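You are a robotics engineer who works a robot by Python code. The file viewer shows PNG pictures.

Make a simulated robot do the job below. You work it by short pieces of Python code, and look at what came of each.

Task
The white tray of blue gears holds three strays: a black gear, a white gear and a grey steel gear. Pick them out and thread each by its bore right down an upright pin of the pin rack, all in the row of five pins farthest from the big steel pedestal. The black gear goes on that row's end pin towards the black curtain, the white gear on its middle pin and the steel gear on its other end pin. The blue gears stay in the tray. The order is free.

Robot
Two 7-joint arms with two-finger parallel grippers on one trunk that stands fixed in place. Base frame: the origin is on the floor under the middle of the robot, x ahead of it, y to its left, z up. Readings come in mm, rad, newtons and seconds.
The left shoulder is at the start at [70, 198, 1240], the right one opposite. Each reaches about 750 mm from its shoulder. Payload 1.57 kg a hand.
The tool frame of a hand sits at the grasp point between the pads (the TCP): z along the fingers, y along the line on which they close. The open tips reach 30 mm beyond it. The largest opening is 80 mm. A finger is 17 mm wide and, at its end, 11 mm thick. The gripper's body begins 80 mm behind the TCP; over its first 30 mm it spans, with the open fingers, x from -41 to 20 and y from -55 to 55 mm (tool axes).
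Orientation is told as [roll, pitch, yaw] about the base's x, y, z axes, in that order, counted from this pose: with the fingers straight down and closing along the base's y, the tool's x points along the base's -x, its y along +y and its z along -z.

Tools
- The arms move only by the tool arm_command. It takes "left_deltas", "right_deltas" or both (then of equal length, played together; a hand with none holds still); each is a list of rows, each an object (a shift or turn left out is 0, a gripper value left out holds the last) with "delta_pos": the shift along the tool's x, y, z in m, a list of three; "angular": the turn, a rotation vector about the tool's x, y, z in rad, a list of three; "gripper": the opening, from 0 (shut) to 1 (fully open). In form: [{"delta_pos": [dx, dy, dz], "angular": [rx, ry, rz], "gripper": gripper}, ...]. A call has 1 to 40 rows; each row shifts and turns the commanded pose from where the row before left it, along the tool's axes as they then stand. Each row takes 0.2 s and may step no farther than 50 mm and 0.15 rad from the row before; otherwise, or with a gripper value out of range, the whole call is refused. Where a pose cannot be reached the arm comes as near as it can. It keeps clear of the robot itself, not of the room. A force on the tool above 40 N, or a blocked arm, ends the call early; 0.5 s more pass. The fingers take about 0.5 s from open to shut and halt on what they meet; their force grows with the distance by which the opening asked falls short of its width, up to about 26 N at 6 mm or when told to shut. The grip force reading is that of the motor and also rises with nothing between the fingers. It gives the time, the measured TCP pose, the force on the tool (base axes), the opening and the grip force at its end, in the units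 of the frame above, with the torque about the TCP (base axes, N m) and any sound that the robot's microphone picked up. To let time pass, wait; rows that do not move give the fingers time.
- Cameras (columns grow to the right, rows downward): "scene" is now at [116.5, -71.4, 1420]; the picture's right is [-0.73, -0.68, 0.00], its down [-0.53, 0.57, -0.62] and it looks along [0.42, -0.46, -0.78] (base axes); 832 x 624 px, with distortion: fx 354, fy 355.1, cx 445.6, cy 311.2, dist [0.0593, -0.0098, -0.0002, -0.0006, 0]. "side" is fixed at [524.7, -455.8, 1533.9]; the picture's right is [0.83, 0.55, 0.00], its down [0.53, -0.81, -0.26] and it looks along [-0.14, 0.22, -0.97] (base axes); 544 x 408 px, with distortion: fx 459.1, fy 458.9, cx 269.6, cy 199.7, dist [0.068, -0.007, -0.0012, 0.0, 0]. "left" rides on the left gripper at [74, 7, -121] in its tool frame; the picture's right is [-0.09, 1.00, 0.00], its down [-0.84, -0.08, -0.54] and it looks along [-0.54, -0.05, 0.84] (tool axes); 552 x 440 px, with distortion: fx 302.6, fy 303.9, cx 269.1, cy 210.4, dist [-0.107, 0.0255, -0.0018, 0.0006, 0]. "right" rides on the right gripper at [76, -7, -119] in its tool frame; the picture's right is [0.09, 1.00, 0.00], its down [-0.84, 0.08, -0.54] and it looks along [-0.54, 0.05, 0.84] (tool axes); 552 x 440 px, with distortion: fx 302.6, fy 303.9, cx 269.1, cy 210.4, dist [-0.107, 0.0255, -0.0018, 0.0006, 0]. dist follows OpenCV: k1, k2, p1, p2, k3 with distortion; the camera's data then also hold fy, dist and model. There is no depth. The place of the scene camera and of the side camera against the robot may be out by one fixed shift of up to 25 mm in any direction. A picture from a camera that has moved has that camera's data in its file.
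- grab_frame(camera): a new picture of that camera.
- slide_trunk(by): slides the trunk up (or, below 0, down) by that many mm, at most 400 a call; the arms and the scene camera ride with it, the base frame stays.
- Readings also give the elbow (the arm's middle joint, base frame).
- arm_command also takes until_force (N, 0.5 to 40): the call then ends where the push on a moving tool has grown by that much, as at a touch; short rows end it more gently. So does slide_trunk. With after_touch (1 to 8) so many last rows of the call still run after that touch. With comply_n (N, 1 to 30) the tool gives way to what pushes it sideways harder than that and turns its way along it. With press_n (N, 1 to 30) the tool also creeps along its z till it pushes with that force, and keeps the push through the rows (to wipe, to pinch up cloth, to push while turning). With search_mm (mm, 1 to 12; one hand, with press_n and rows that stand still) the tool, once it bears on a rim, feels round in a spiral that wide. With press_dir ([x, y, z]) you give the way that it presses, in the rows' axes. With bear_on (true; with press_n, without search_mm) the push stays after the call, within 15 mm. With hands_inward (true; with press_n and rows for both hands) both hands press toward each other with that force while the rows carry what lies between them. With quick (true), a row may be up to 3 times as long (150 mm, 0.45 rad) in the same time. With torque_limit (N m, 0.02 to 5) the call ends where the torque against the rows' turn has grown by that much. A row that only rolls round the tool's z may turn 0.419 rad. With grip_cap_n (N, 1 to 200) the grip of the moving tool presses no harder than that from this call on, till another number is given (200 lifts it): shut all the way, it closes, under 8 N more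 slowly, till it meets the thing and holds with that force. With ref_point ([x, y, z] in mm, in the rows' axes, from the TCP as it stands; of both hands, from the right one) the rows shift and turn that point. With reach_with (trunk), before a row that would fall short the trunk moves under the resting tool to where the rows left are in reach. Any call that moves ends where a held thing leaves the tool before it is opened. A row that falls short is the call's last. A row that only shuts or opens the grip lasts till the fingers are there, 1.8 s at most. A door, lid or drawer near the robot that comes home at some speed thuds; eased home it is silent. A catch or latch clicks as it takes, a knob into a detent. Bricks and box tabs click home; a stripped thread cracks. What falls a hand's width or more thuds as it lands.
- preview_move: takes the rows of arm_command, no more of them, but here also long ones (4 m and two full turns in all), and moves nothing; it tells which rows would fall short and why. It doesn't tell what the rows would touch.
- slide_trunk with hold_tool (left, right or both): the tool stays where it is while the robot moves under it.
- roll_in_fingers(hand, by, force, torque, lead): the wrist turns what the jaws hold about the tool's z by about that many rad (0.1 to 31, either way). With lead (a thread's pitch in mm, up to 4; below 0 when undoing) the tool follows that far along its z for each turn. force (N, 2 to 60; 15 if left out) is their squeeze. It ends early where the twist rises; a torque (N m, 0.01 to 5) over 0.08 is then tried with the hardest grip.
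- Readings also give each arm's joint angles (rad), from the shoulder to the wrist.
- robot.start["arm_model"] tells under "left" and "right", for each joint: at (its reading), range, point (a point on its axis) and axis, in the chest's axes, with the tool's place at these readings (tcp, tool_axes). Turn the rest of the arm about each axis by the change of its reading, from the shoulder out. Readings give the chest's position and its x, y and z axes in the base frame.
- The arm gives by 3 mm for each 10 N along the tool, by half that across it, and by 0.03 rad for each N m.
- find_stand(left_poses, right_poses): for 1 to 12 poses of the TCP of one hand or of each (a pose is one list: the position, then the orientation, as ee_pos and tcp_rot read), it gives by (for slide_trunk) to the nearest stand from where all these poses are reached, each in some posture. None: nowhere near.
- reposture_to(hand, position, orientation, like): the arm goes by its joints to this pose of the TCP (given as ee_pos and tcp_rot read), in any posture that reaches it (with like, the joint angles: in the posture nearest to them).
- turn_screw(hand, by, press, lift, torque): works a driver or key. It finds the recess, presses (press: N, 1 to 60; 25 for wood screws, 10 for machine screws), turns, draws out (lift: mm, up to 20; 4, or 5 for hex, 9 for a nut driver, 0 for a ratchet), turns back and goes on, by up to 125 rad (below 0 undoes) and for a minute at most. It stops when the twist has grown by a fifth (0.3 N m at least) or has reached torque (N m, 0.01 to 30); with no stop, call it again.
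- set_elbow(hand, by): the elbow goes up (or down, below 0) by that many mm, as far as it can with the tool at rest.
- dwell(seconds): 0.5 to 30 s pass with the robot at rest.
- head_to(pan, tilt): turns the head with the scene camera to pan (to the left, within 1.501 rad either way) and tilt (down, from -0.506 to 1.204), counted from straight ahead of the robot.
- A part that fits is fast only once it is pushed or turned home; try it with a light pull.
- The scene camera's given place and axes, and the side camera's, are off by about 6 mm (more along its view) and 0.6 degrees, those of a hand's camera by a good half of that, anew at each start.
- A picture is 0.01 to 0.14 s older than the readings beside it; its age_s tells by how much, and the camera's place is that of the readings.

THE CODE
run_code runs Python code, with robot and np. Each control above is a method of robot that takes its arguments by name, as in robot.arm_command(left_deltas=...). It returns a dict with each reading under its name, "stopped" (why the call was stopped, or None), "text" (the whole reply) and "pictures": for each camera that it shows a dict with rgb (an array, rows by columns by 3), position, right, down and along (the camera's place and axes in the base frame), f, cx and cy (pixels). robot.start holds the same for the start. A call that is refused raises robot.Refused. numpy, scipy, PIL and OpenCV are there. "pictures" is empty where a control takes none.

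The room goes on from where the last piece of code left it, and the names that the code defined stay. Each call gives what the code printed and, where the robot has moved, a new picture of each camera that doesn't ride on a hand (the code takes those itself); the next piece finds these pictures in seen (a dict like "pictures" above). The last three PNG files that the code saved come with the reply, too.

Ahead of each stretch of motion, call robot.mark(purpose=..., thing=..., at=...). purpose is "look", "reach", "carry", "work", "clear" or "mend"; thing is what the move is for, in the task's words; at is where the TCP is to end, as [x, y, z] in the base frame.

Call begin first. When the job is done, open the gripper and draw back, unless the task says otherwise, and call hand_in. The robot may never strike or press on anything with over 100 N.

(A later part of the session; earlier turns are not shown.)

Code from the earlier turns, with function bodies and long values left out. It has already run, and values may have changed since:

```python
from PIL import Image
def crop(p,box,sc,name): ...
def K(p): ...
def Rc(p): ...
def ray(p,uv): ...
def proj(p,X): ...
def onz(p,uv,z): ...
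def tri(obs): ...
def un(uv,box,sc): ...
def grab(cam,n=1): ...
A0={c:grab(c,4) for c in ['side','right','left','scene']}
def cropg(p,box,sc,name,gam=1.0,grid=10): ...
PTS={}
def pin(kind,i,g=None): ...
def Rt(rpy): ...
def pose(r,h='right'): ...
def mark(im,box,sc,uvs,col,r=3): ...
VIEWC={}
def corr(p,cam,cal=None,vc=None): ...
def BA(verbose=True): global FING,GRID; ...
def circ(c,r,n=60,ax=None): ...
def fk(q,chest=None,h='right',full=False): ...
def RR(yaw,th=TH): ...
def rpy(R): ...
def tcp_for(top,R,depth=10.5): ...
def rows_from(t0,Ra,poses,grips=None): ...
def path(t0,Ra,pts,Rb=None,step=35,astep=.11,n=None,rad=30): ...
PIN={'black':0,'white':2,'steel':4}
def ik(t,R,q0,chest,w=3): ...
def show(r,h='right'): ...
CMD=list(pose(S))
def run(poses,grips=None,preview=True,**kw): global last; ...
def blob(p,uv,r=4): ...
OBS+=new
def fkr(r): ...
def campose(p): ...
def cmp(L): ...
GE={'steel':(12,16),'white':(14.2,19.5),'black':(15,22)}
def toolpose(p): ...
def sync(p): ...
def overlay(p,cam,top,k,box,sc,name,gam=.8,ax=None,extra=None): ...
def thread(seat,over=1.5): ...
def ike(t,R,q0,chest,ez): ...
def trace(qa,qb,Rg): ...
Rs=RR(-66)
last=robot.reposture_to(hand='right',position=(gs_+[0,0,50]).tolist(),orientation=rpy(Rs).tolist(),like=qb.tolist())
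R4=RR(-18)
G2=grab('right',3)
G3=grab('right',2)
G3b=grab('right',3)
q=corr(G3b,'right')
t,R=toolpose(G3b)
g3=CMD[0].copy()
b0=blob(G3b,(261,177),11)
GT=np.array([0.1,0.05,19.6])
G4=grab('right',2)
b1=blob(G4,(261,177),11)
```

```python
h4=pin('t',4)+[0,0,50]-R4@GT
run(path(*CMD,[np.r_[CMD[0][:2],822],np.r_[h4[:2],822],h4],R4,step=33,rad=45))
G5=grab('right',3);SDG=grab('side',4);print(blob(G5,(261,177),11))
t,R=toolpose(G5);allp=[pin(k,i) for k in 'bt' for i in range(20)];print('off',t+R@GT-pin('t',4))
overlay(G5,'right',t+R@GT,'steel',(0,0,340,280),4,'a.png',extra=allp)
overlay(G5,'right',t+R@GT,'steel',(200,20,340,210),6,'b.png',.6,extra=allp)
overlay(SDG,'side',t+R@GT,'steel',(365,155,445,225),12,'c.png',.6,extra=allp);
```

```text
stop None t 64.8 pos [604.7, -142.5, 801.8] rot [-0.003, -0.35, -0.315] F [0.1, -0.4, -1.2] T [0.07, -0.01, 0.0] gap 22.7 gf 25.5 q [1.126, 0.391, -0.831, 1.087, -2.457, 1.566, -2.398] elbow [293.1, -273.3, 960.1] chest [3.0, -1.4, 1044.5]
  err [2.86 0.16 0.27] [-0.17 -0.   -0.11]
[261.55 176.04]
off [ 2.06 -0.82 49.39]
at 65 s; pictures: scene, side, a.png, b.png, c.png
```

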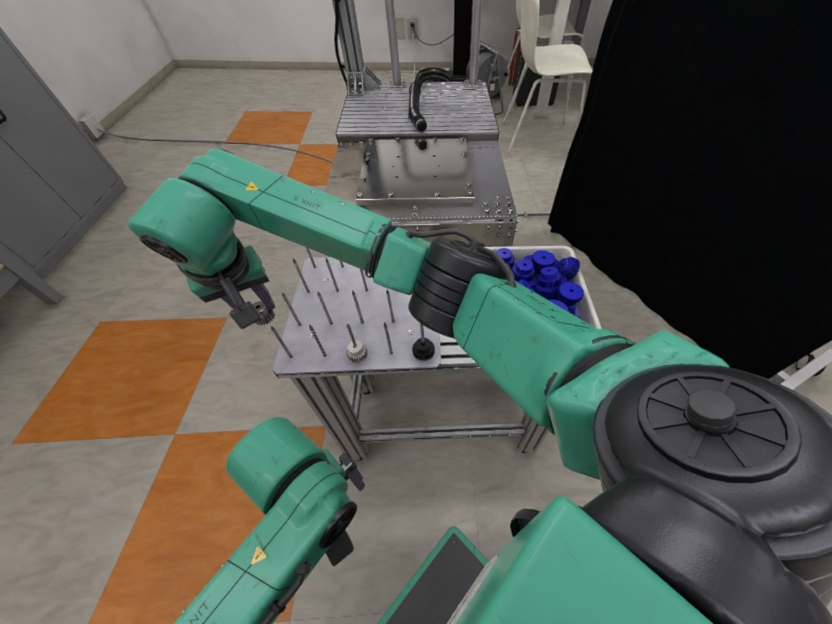

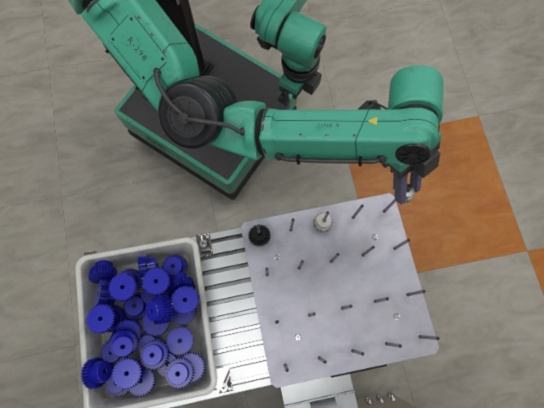

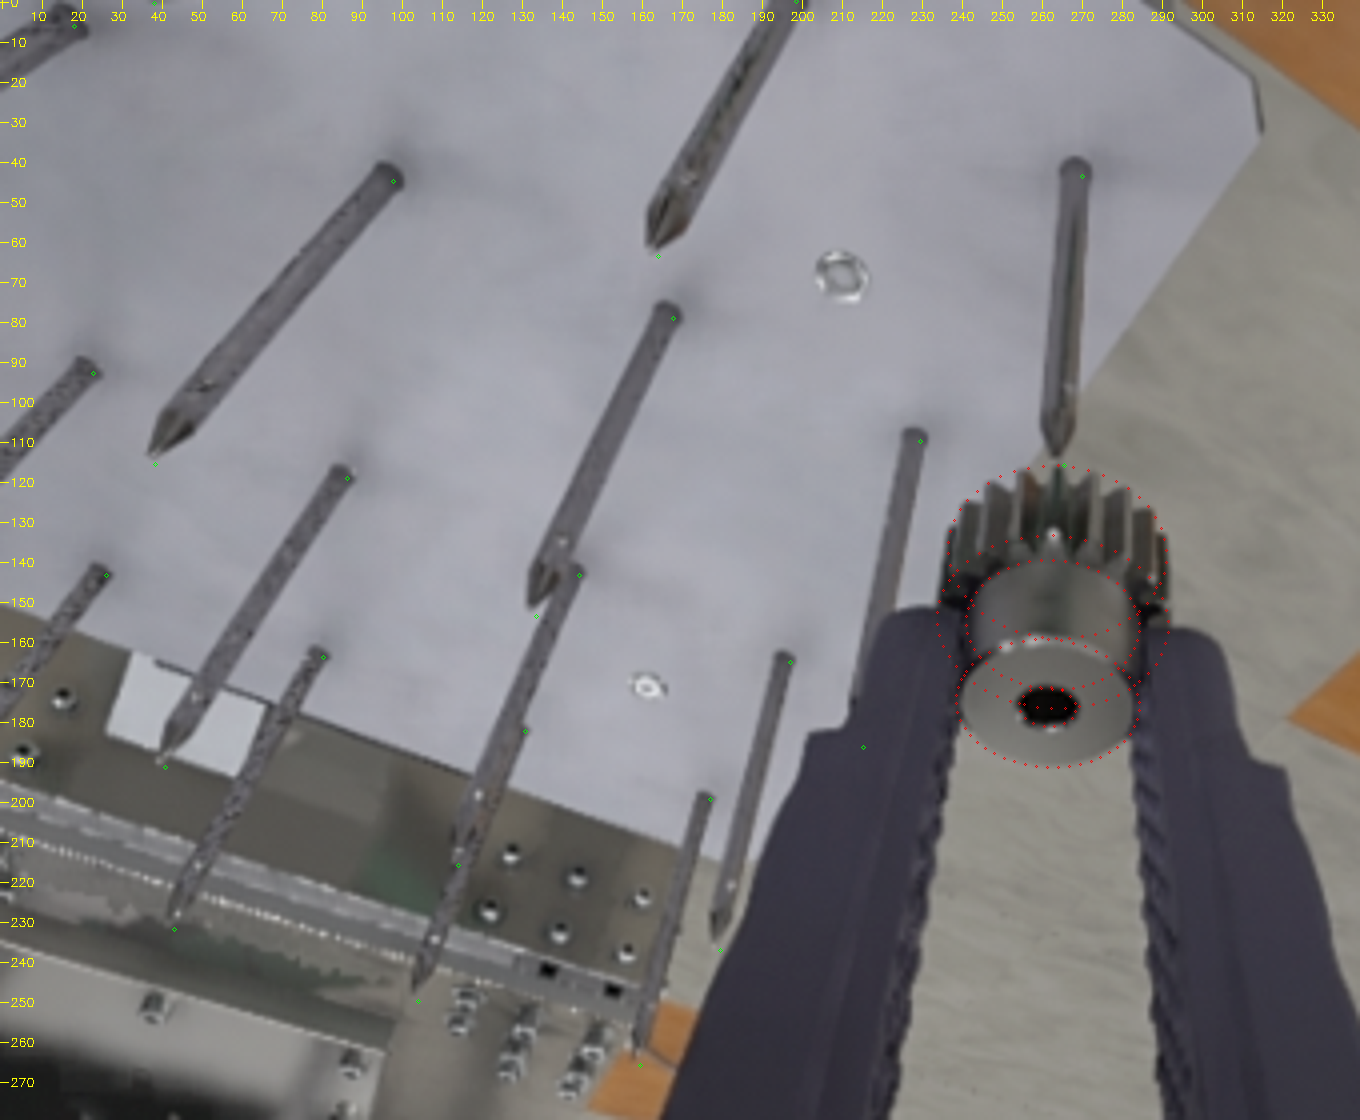

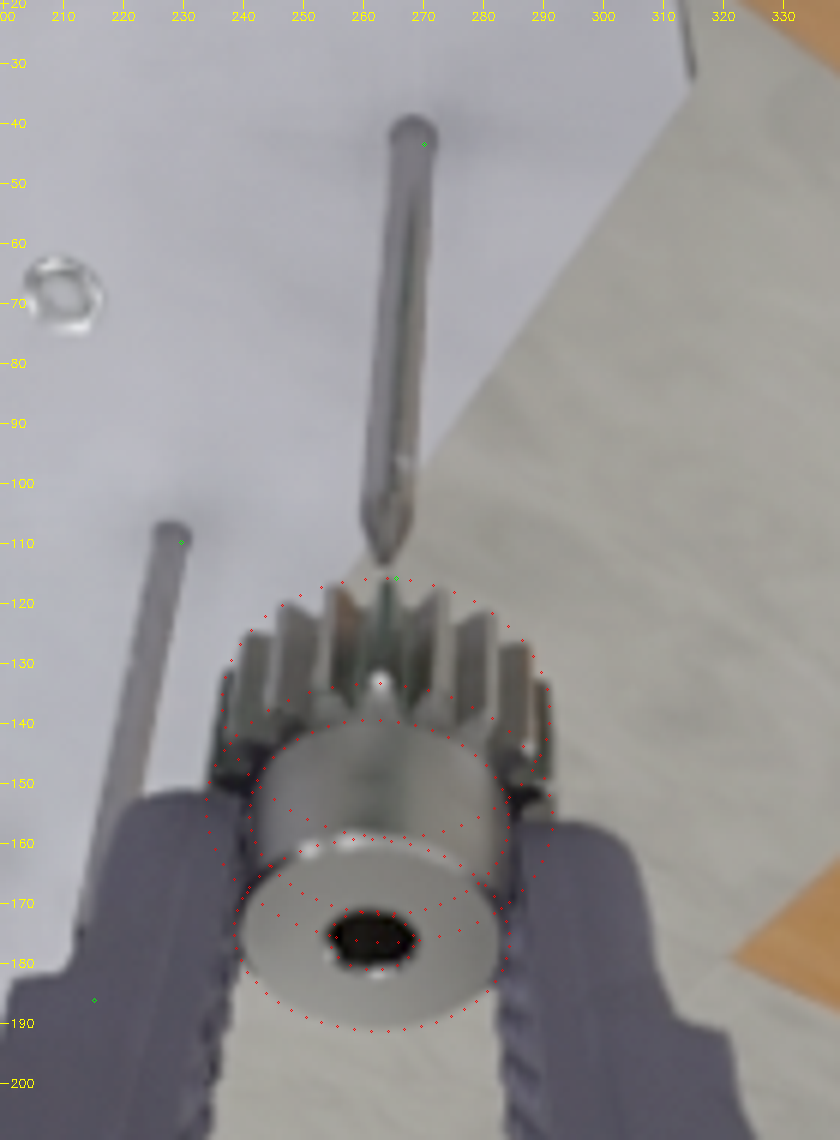

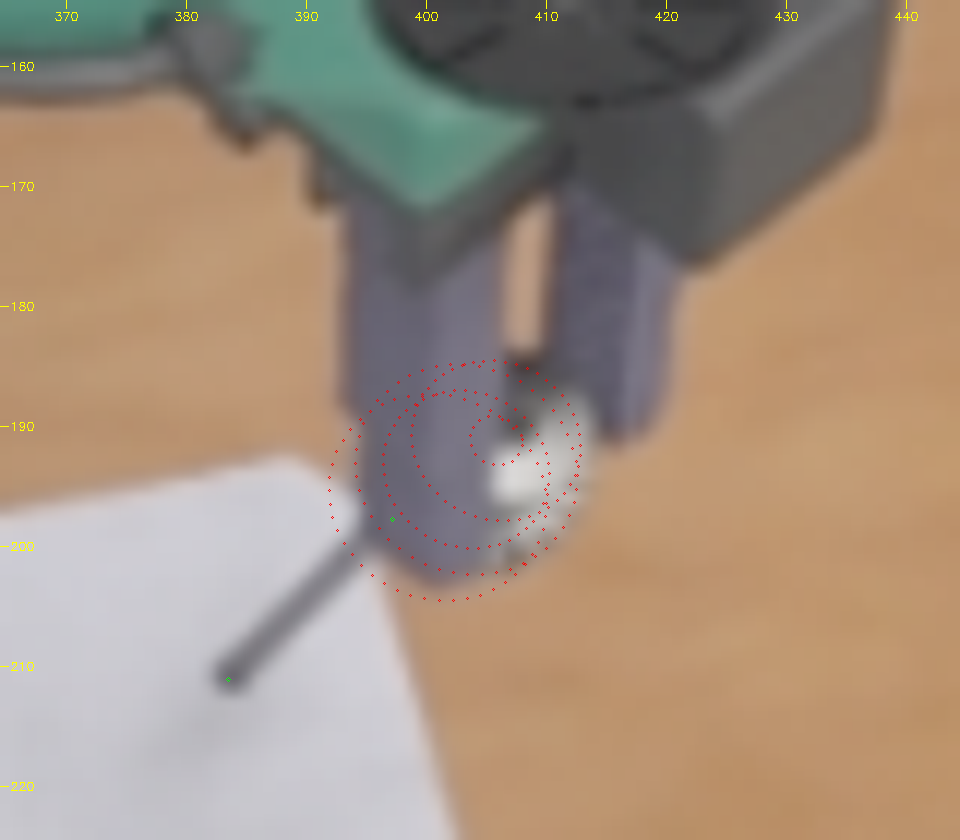

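```python
for k,uv in {('t',3):(651,251),('b',7):(386,177),('t',7):(148,458),('b',8):(666,314),('t',8):(531,610),('b',9):(914,437),('b',11):(86,369),('b',12):(341,474),('b',14):(784,659),('b',16):(100,572),('b',17):(317,654),('b',19):(705,797),('t',14):(715,944)}.items():
    OBS.append(('right',G5,k,un(uv,(0,0),4),.6))
OBS.append(('right',G5,('b',4),(268.2,42.1),.4));OBS.append(('right',G5,('t',4),(263.3,114.6),.5))
BA(False);t,R=toolpose(G5);GT=np.array([0.15,0.05,19.9]);print('off',t+R@GT-pin('t',4))
sync(G5);seat=pin('b',4)+[0,0,30]-R@GT;pre=pin('t',4)+[0,0,35]-R@GT
print(robot.preview_move(right_deltas=rows_from(*CMD,path(*CMD,[pre,seat-[0,0,3]],n=20)))['text'])
robot.mark(purpose='carry',thing='steel gear',at=seat.tolist())
run(path(*CMD,[pre+[0,0,7],pre],step=7))
G6=grab('right',3);VIEWC[id(G6)]=VIEWC[id(G5)]
t,R=toolpose(G6);print('off',t+R@GT-pin('t',4));allp=[pin(k,i) for k in 'bt' for i in range(20)]
overlay(G6,'right',t+R@GT,'steel',(60,20,320,220),5,'b.png',.8,extra=allp);
```

```text
off [ 2.68  0.18 49.83]
every row is in reach
stop None t 66.0 pos [601.9, -143.5, 785.7] rot [-0.003, -0.35, -0.317] F [-0.1, 0.2, 0.6] T [-0.01, 0.02, 0.01] gap 22.7 gf 26.7 q [1.093, 0.407, -0.843, 1.112, -2.457, 1.539, -2.381] elbow [289.3, -277.3, 955.2] chest [2.9, -1.4, 1044.5]
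  err [ 0.27 -0.49 -0.94] [-0.17 -0.   -0.22]
off [-2.13  0.78 35.  ]
at 66 s; pictures: scene, side, b.png
```

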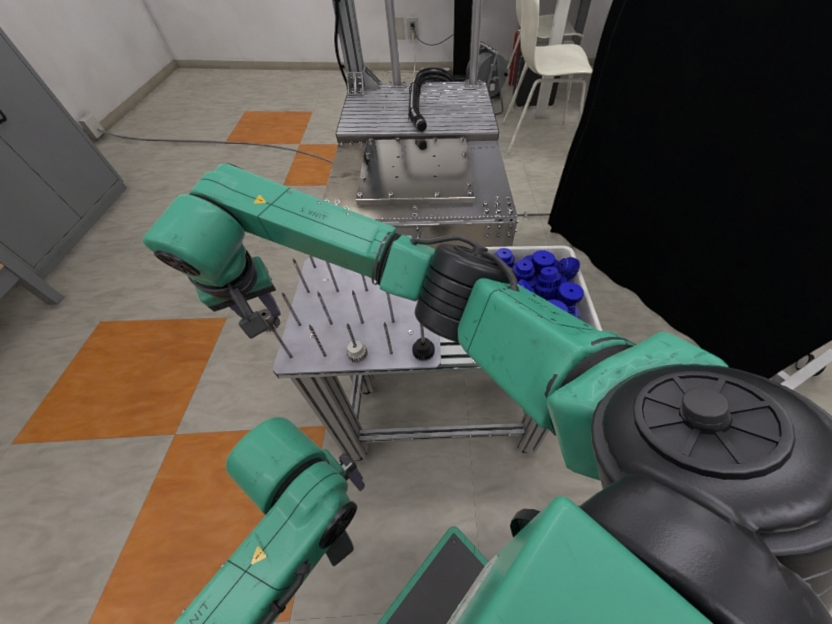

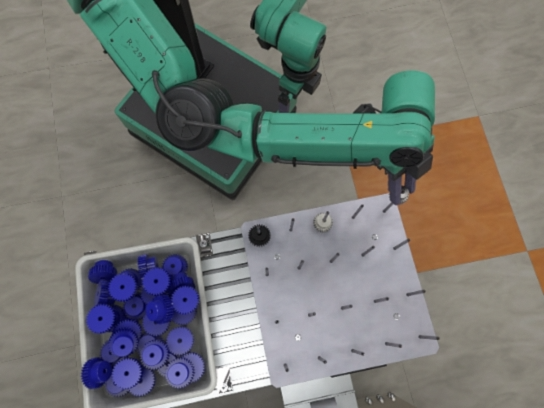

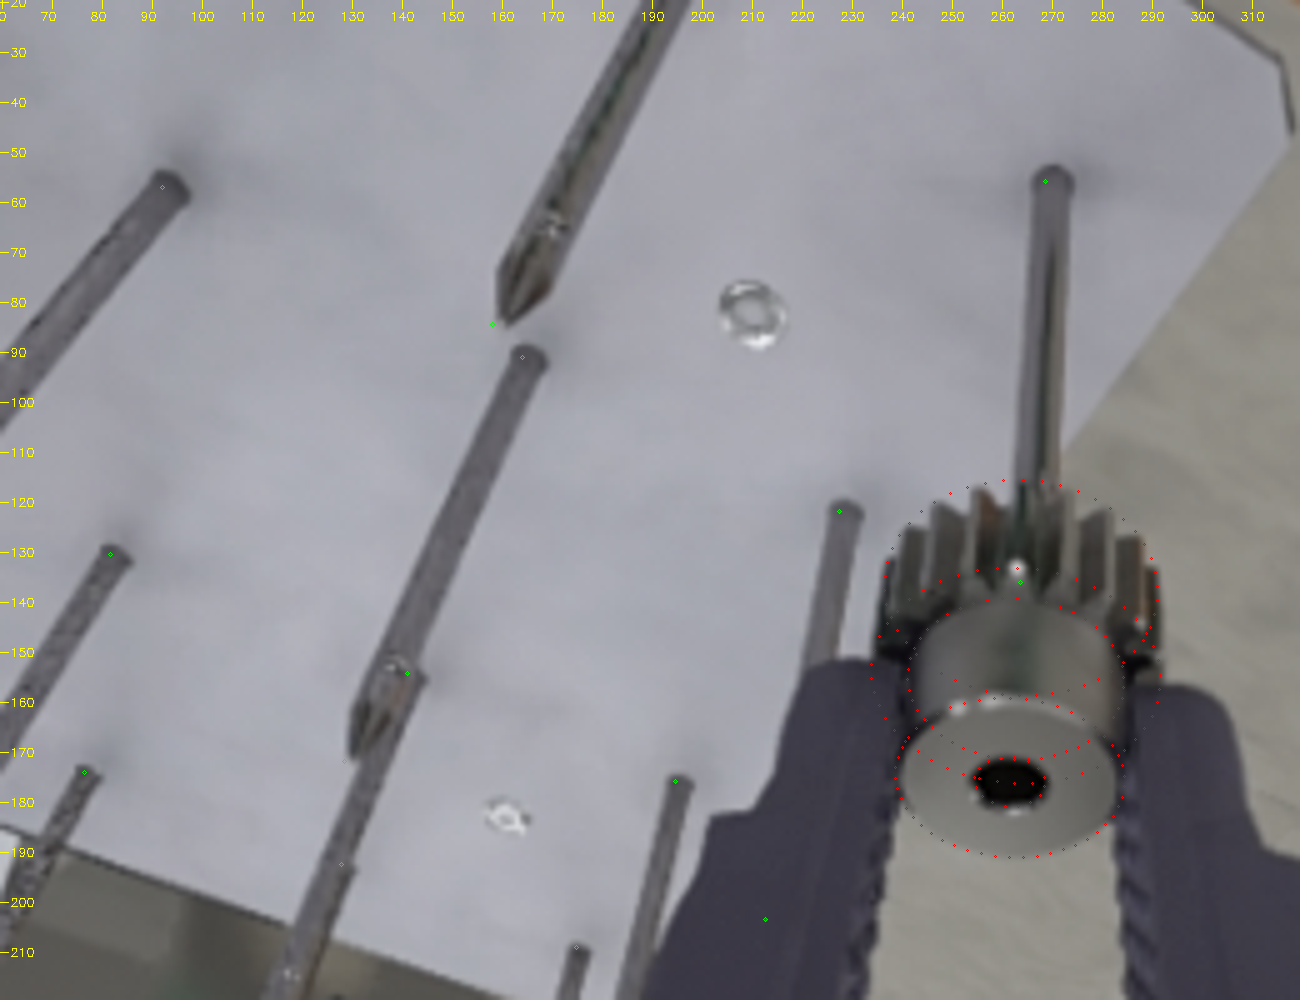

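```python
for k,uv in {('b',4):(1053,184),('t',3):(503,329),('b',7):(169,190),('b',8):(528,360),('b',9):(845,512),('b',12):(115,557),('b',14):(680,783),('b',17):(88,774),('b',19):(580,948),('t',8):(353,763)}.items():
    OBS.append(('right',G6,k,un(uv,(60,20),5),.5))
BA(False);t,R=toolpose(G6);print('off',t+R@GT-pin('t',4))
sync(G6);seat=pin('b',4)+[0,0,30.6]-R@GT
assert np.linalg.norm((seat-t)[:2])<3
seat[:2]=t[:2]+.75*(seat[:2]-t[:2])
thread(seat)
G7=grab('right',3);t,R=toolpose(G7);print(t-seat)
overlay(G7,'right',t+R@GT,'steel',(180,80,350,330),5,'a.png',.6,extra=[pin(k,i) for k in 'bt' for i in range(20)]);
```

```text
off [-2.59 -0.11 34.66]
stop None t 71.3 pos [603.6, -143.6, 678.0] rot [-0.003, -0.35, -0.315] F [0.0, -0.8, -1.4] T [0.0, 0.05, -0.02] gap 22.7 gf 25.8 q [0.979, 0.325, -0.908, 0.878, -2.51, 1.253, -2.4] elbow [283.5, -260.8, 924.9] chest [2.9, -1.4, 1044.5]
  err [ 2.56 -0.7   0.03] [-0.17 -0.   -0.11]
[ 1.54 -0.26 -1.22]
at 71 s; pictures: scene, side, a.png
```

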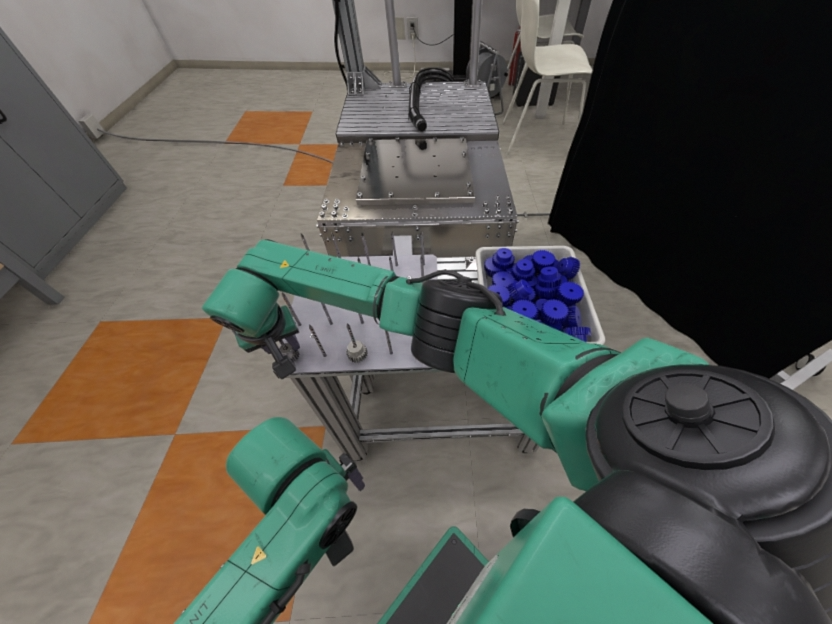

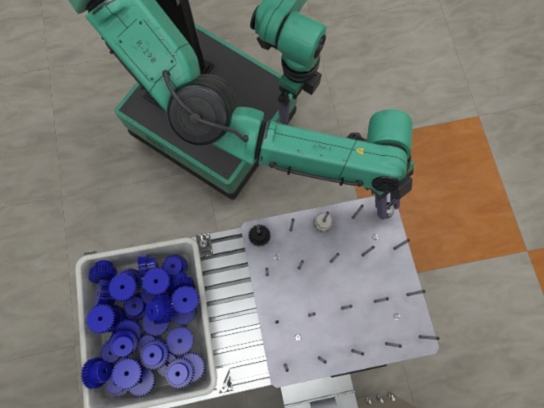

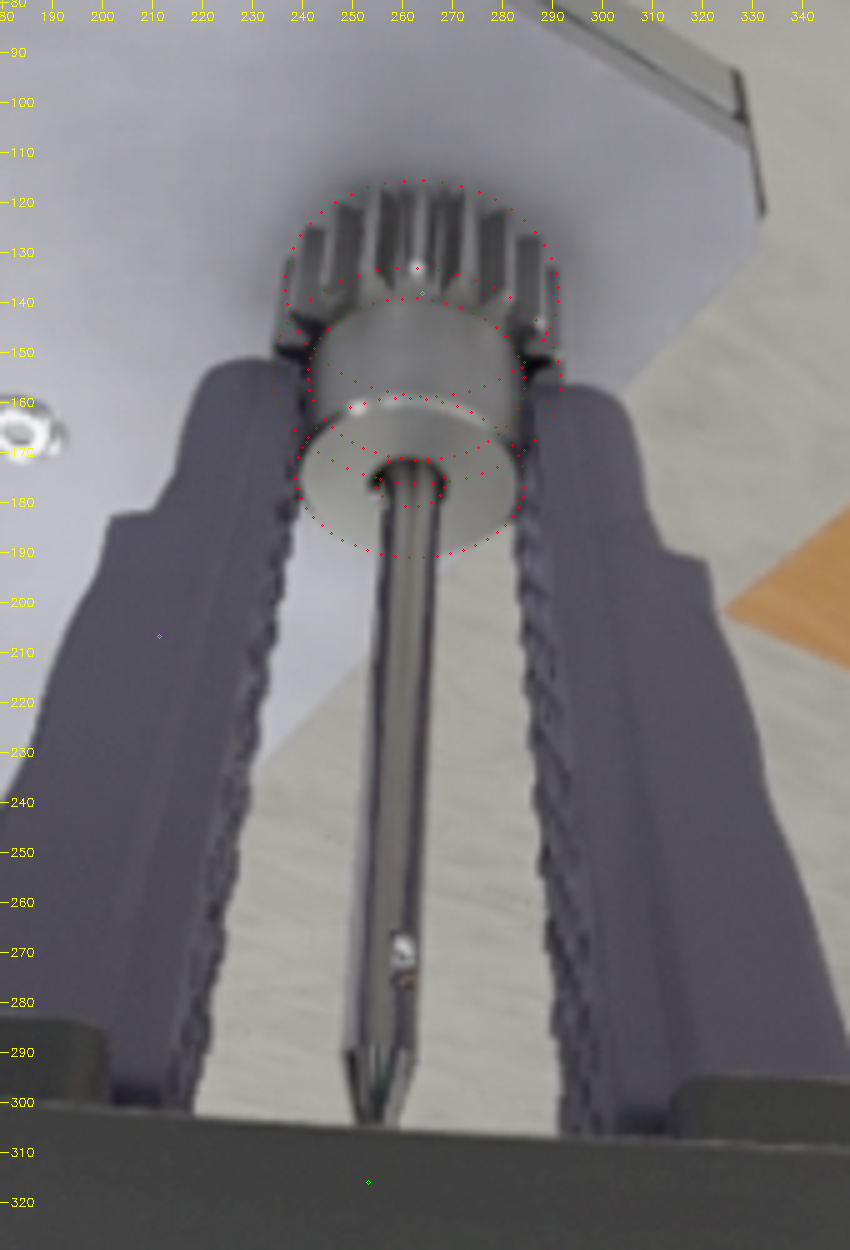

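```python
CMD[:]=toolpose(G7);c0=CMD[0].copy()
robot.mark(purpose='carry',thing='steel gear',at=(c0-[0,0,1.5]).tolist())
run([(c0-[0,0,z],CMD[1]) for z in(.6,1.2,1.8,2.3)],preview=False,until_force=4)
assert last['right_force'][2]>0.3 or last['stopped']
G8=grab('right',1);CMD[:]=toolpose(G8);print(CMD[0]-c0)
up=np.r_[CMD[0][:2],815];end=np.r_[CMD[0][:2]+[-75,0],865]
robot.mark(purpose='clear',thing='steel gear',at=end.tolist())
pp=[tuple(CMD)]+path(*CMD,[up,end],step=38,rad=35)
run(pp,[38/80]+[1.0 if p[0][2]>790 else None for p in pp[1:]])
F={c:grab(c,4) for c in('side','scene','right','left')}
crop(F['right'],(0,0,552,440),2,'a.png')
box=(262,300,452,385);im=cropg(F['scene'],box,7,None,.7);q=corr(F['scene'],'scene')
im2=im.copy()
for k,i in PIN.items():
    for dz,r in((30,GE[k][0]),(0,GE[k][1])): mark(im2,box,7,proj(q,circ(pin('b',i)+[0,0,dz],r,30)),(255,0,0),1)
Image.fromarray(np.vstack([im,im2])).save('b.png')
Image.fromarray(np.hstack([cropg(p,(70,230,220,408),5,None,.8,20) for p in(A0['side'],F['side'])])).save('c.png')
```

```text
stop None t 72.3 pos [603.7, -143.0, 677.6] rot [-0.001, -0.35, -0.315] F [0.0, -0.6, 1.6] T [-0.02, -0.01, -0.01] gap 22.7 gf 26.1 q [0.977, 0.325, -0.908, 0.878, -2.51, 1.251, -2.4] elbow [282.1, -257.6, 921.7] chest [2.6, -1.3, 1044.5]
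  err [1.12 0.16 1.65] [ 0.06 -0.03  0.18]
[-0.31  0.21 -1.32]
stop None t 75.7 pos [527.3, -143.9, 863.9] rot [0.004, -0.351, -0.314] F [-0.3, -0.8, -0.3] T [-0.02, 0.01, -0.01] gap 80.3 gf 0.1 q [1.122, 0.604, -0.829, 1.566, -2.29, 1.812, -2.203] elbow [271.5, -319.9, 966.8] chest [2.5, -1.5, 1044.5]
  err [ 0.03 -0.96 -1.1 ] [ 0.26 -0.17  0.36]
at 76 s; pictures: scene, side, a.png, b.png, c.png
```

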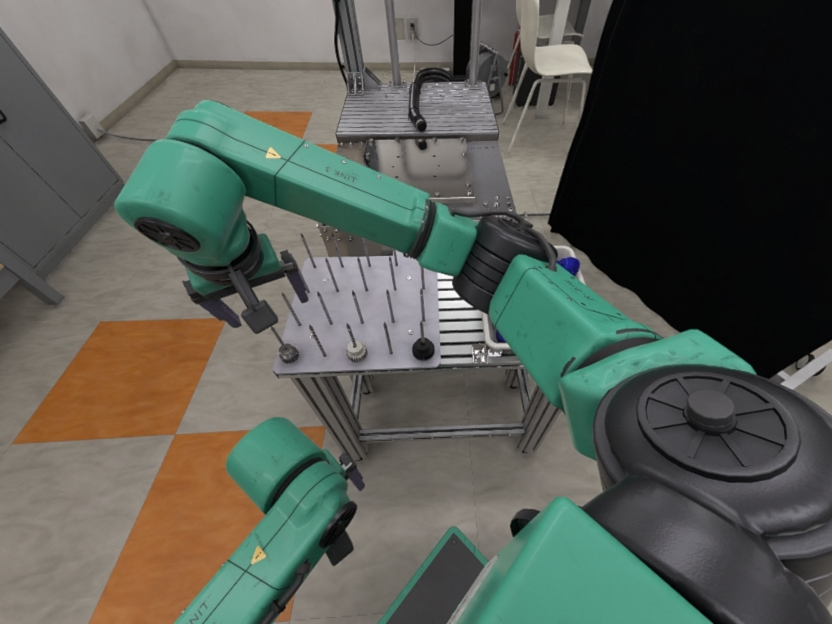

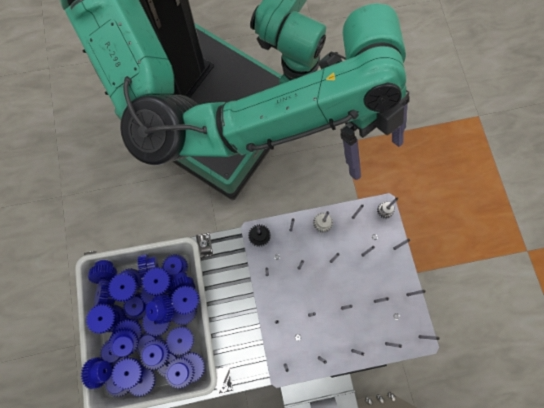

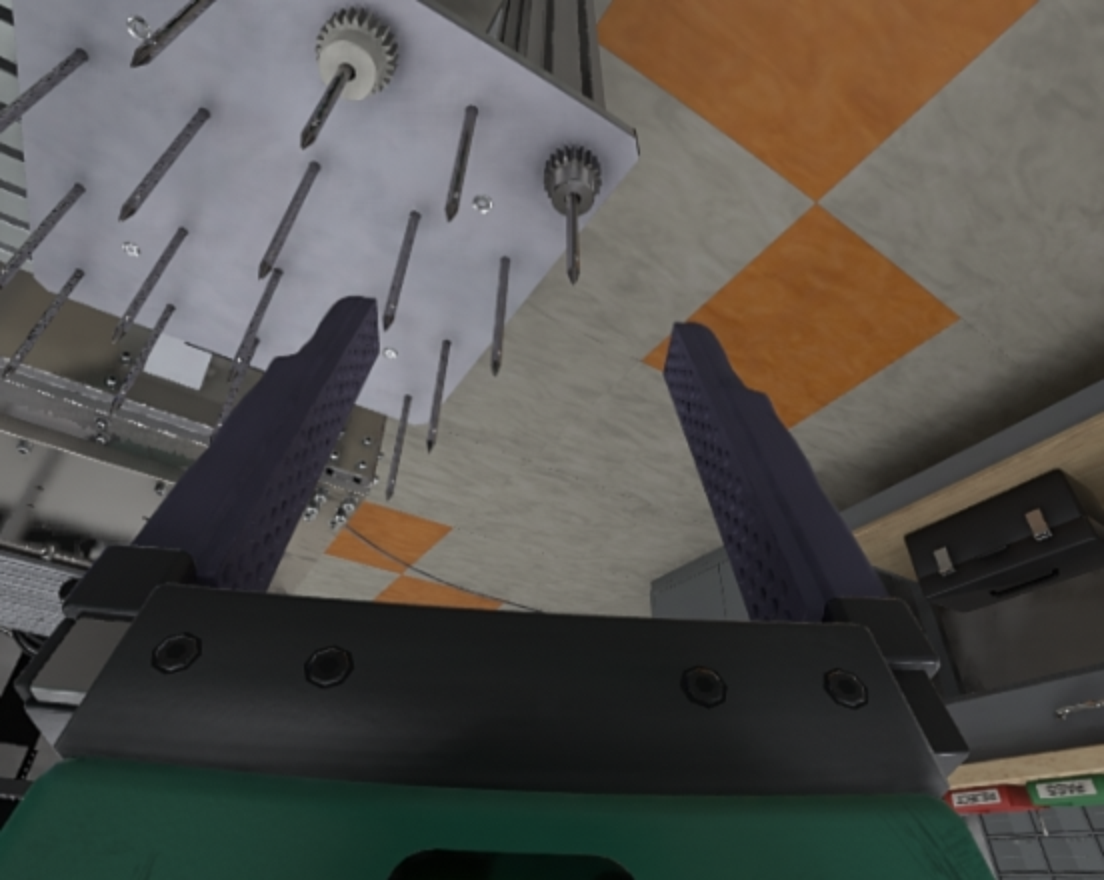

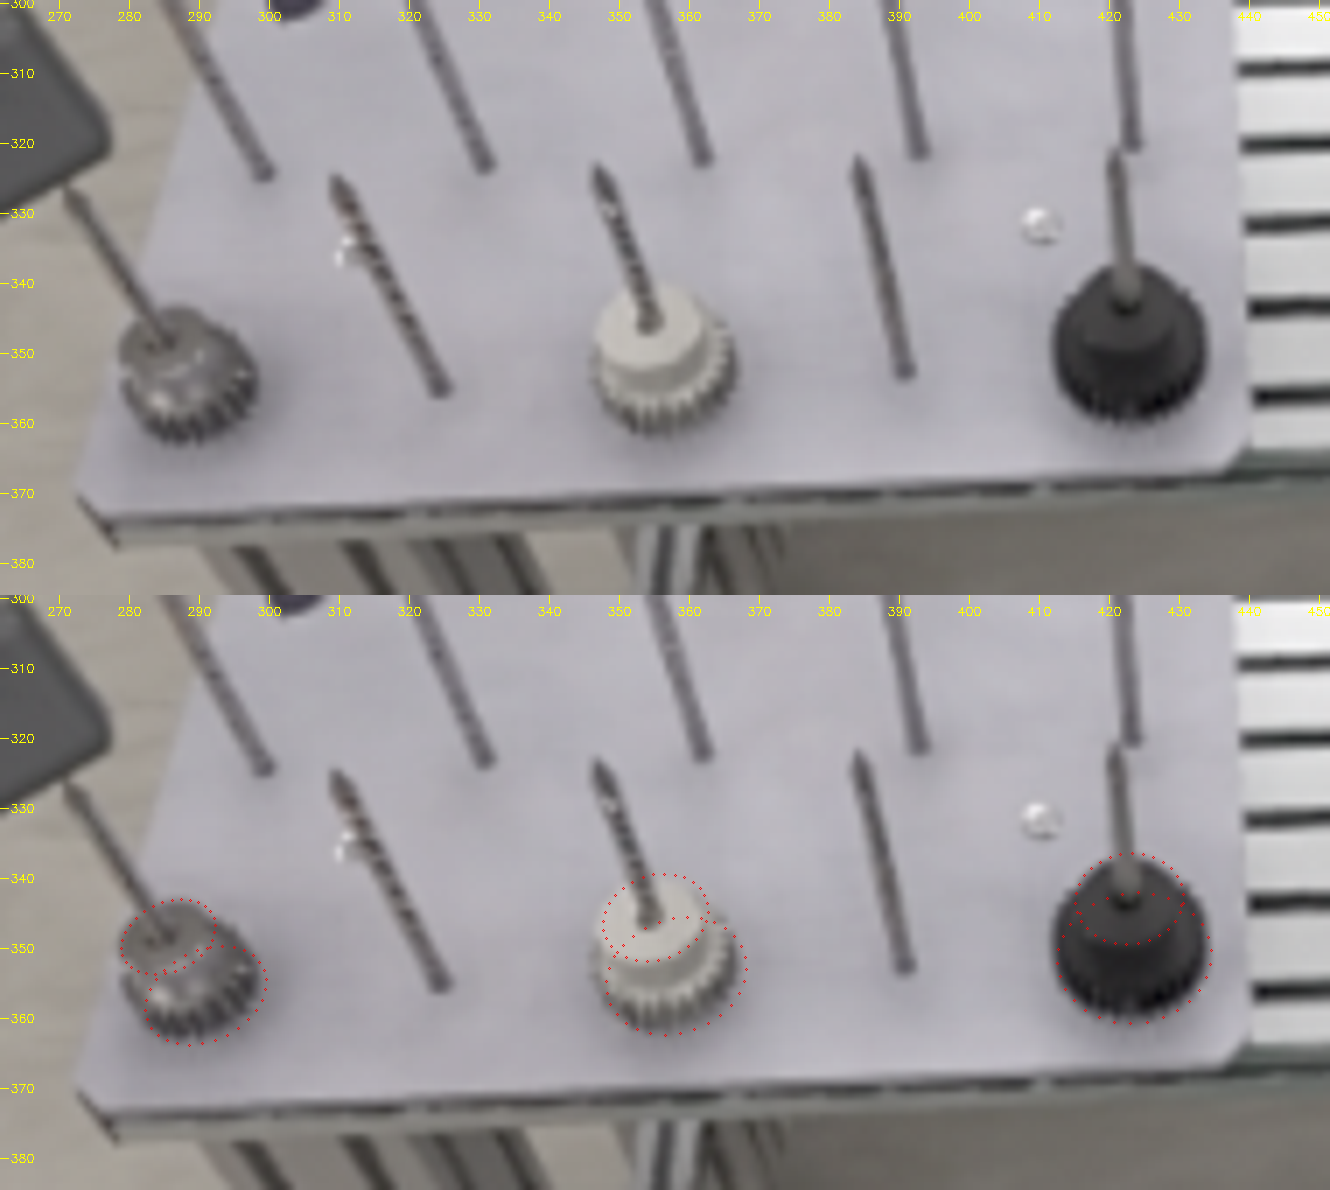

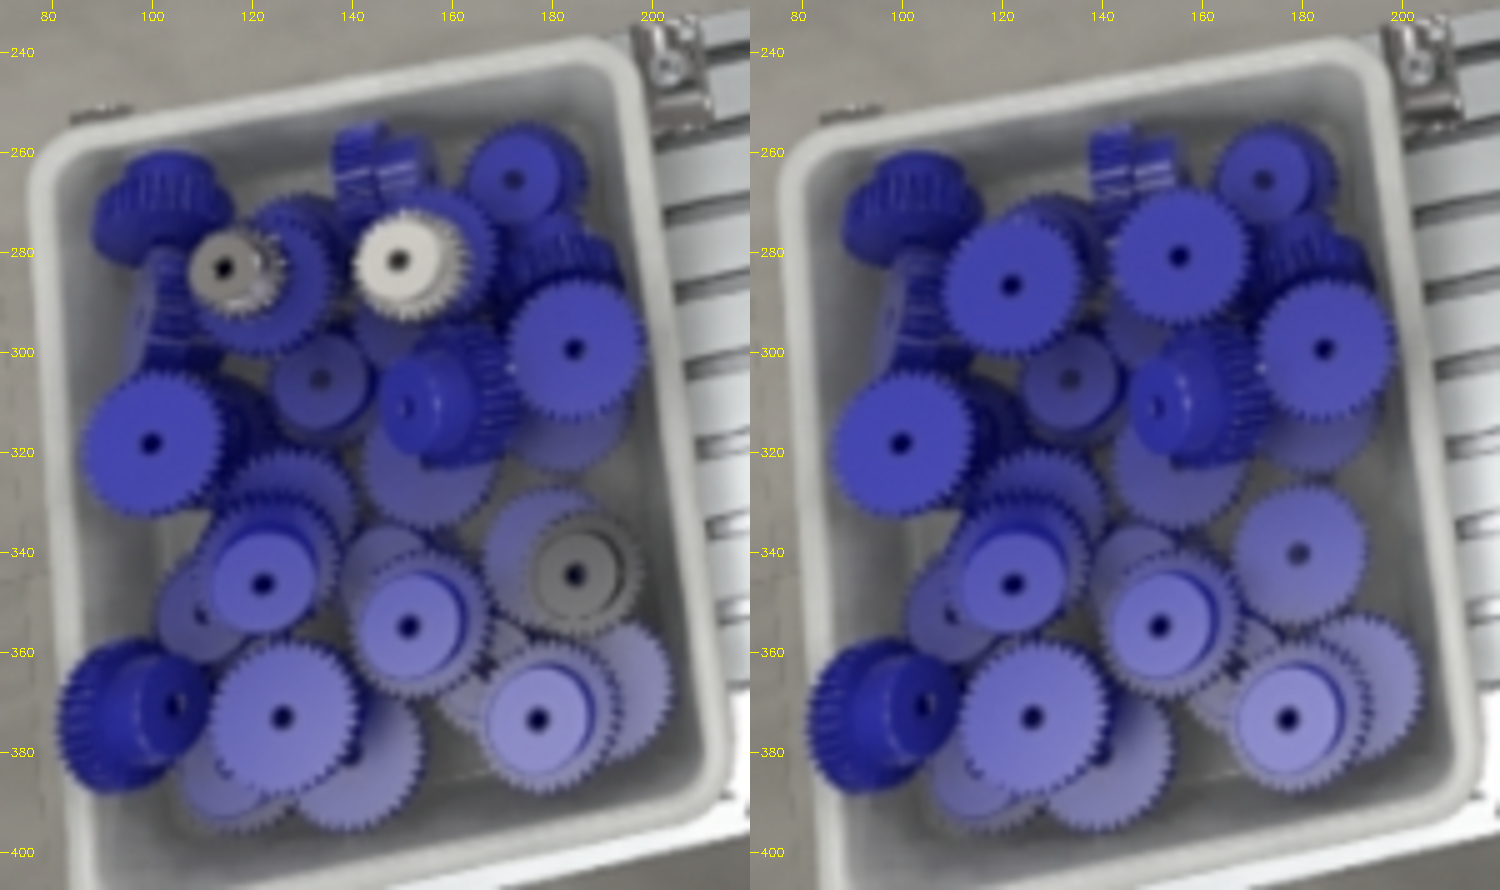

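Request:
hand_in()

```text
Handed in.
```

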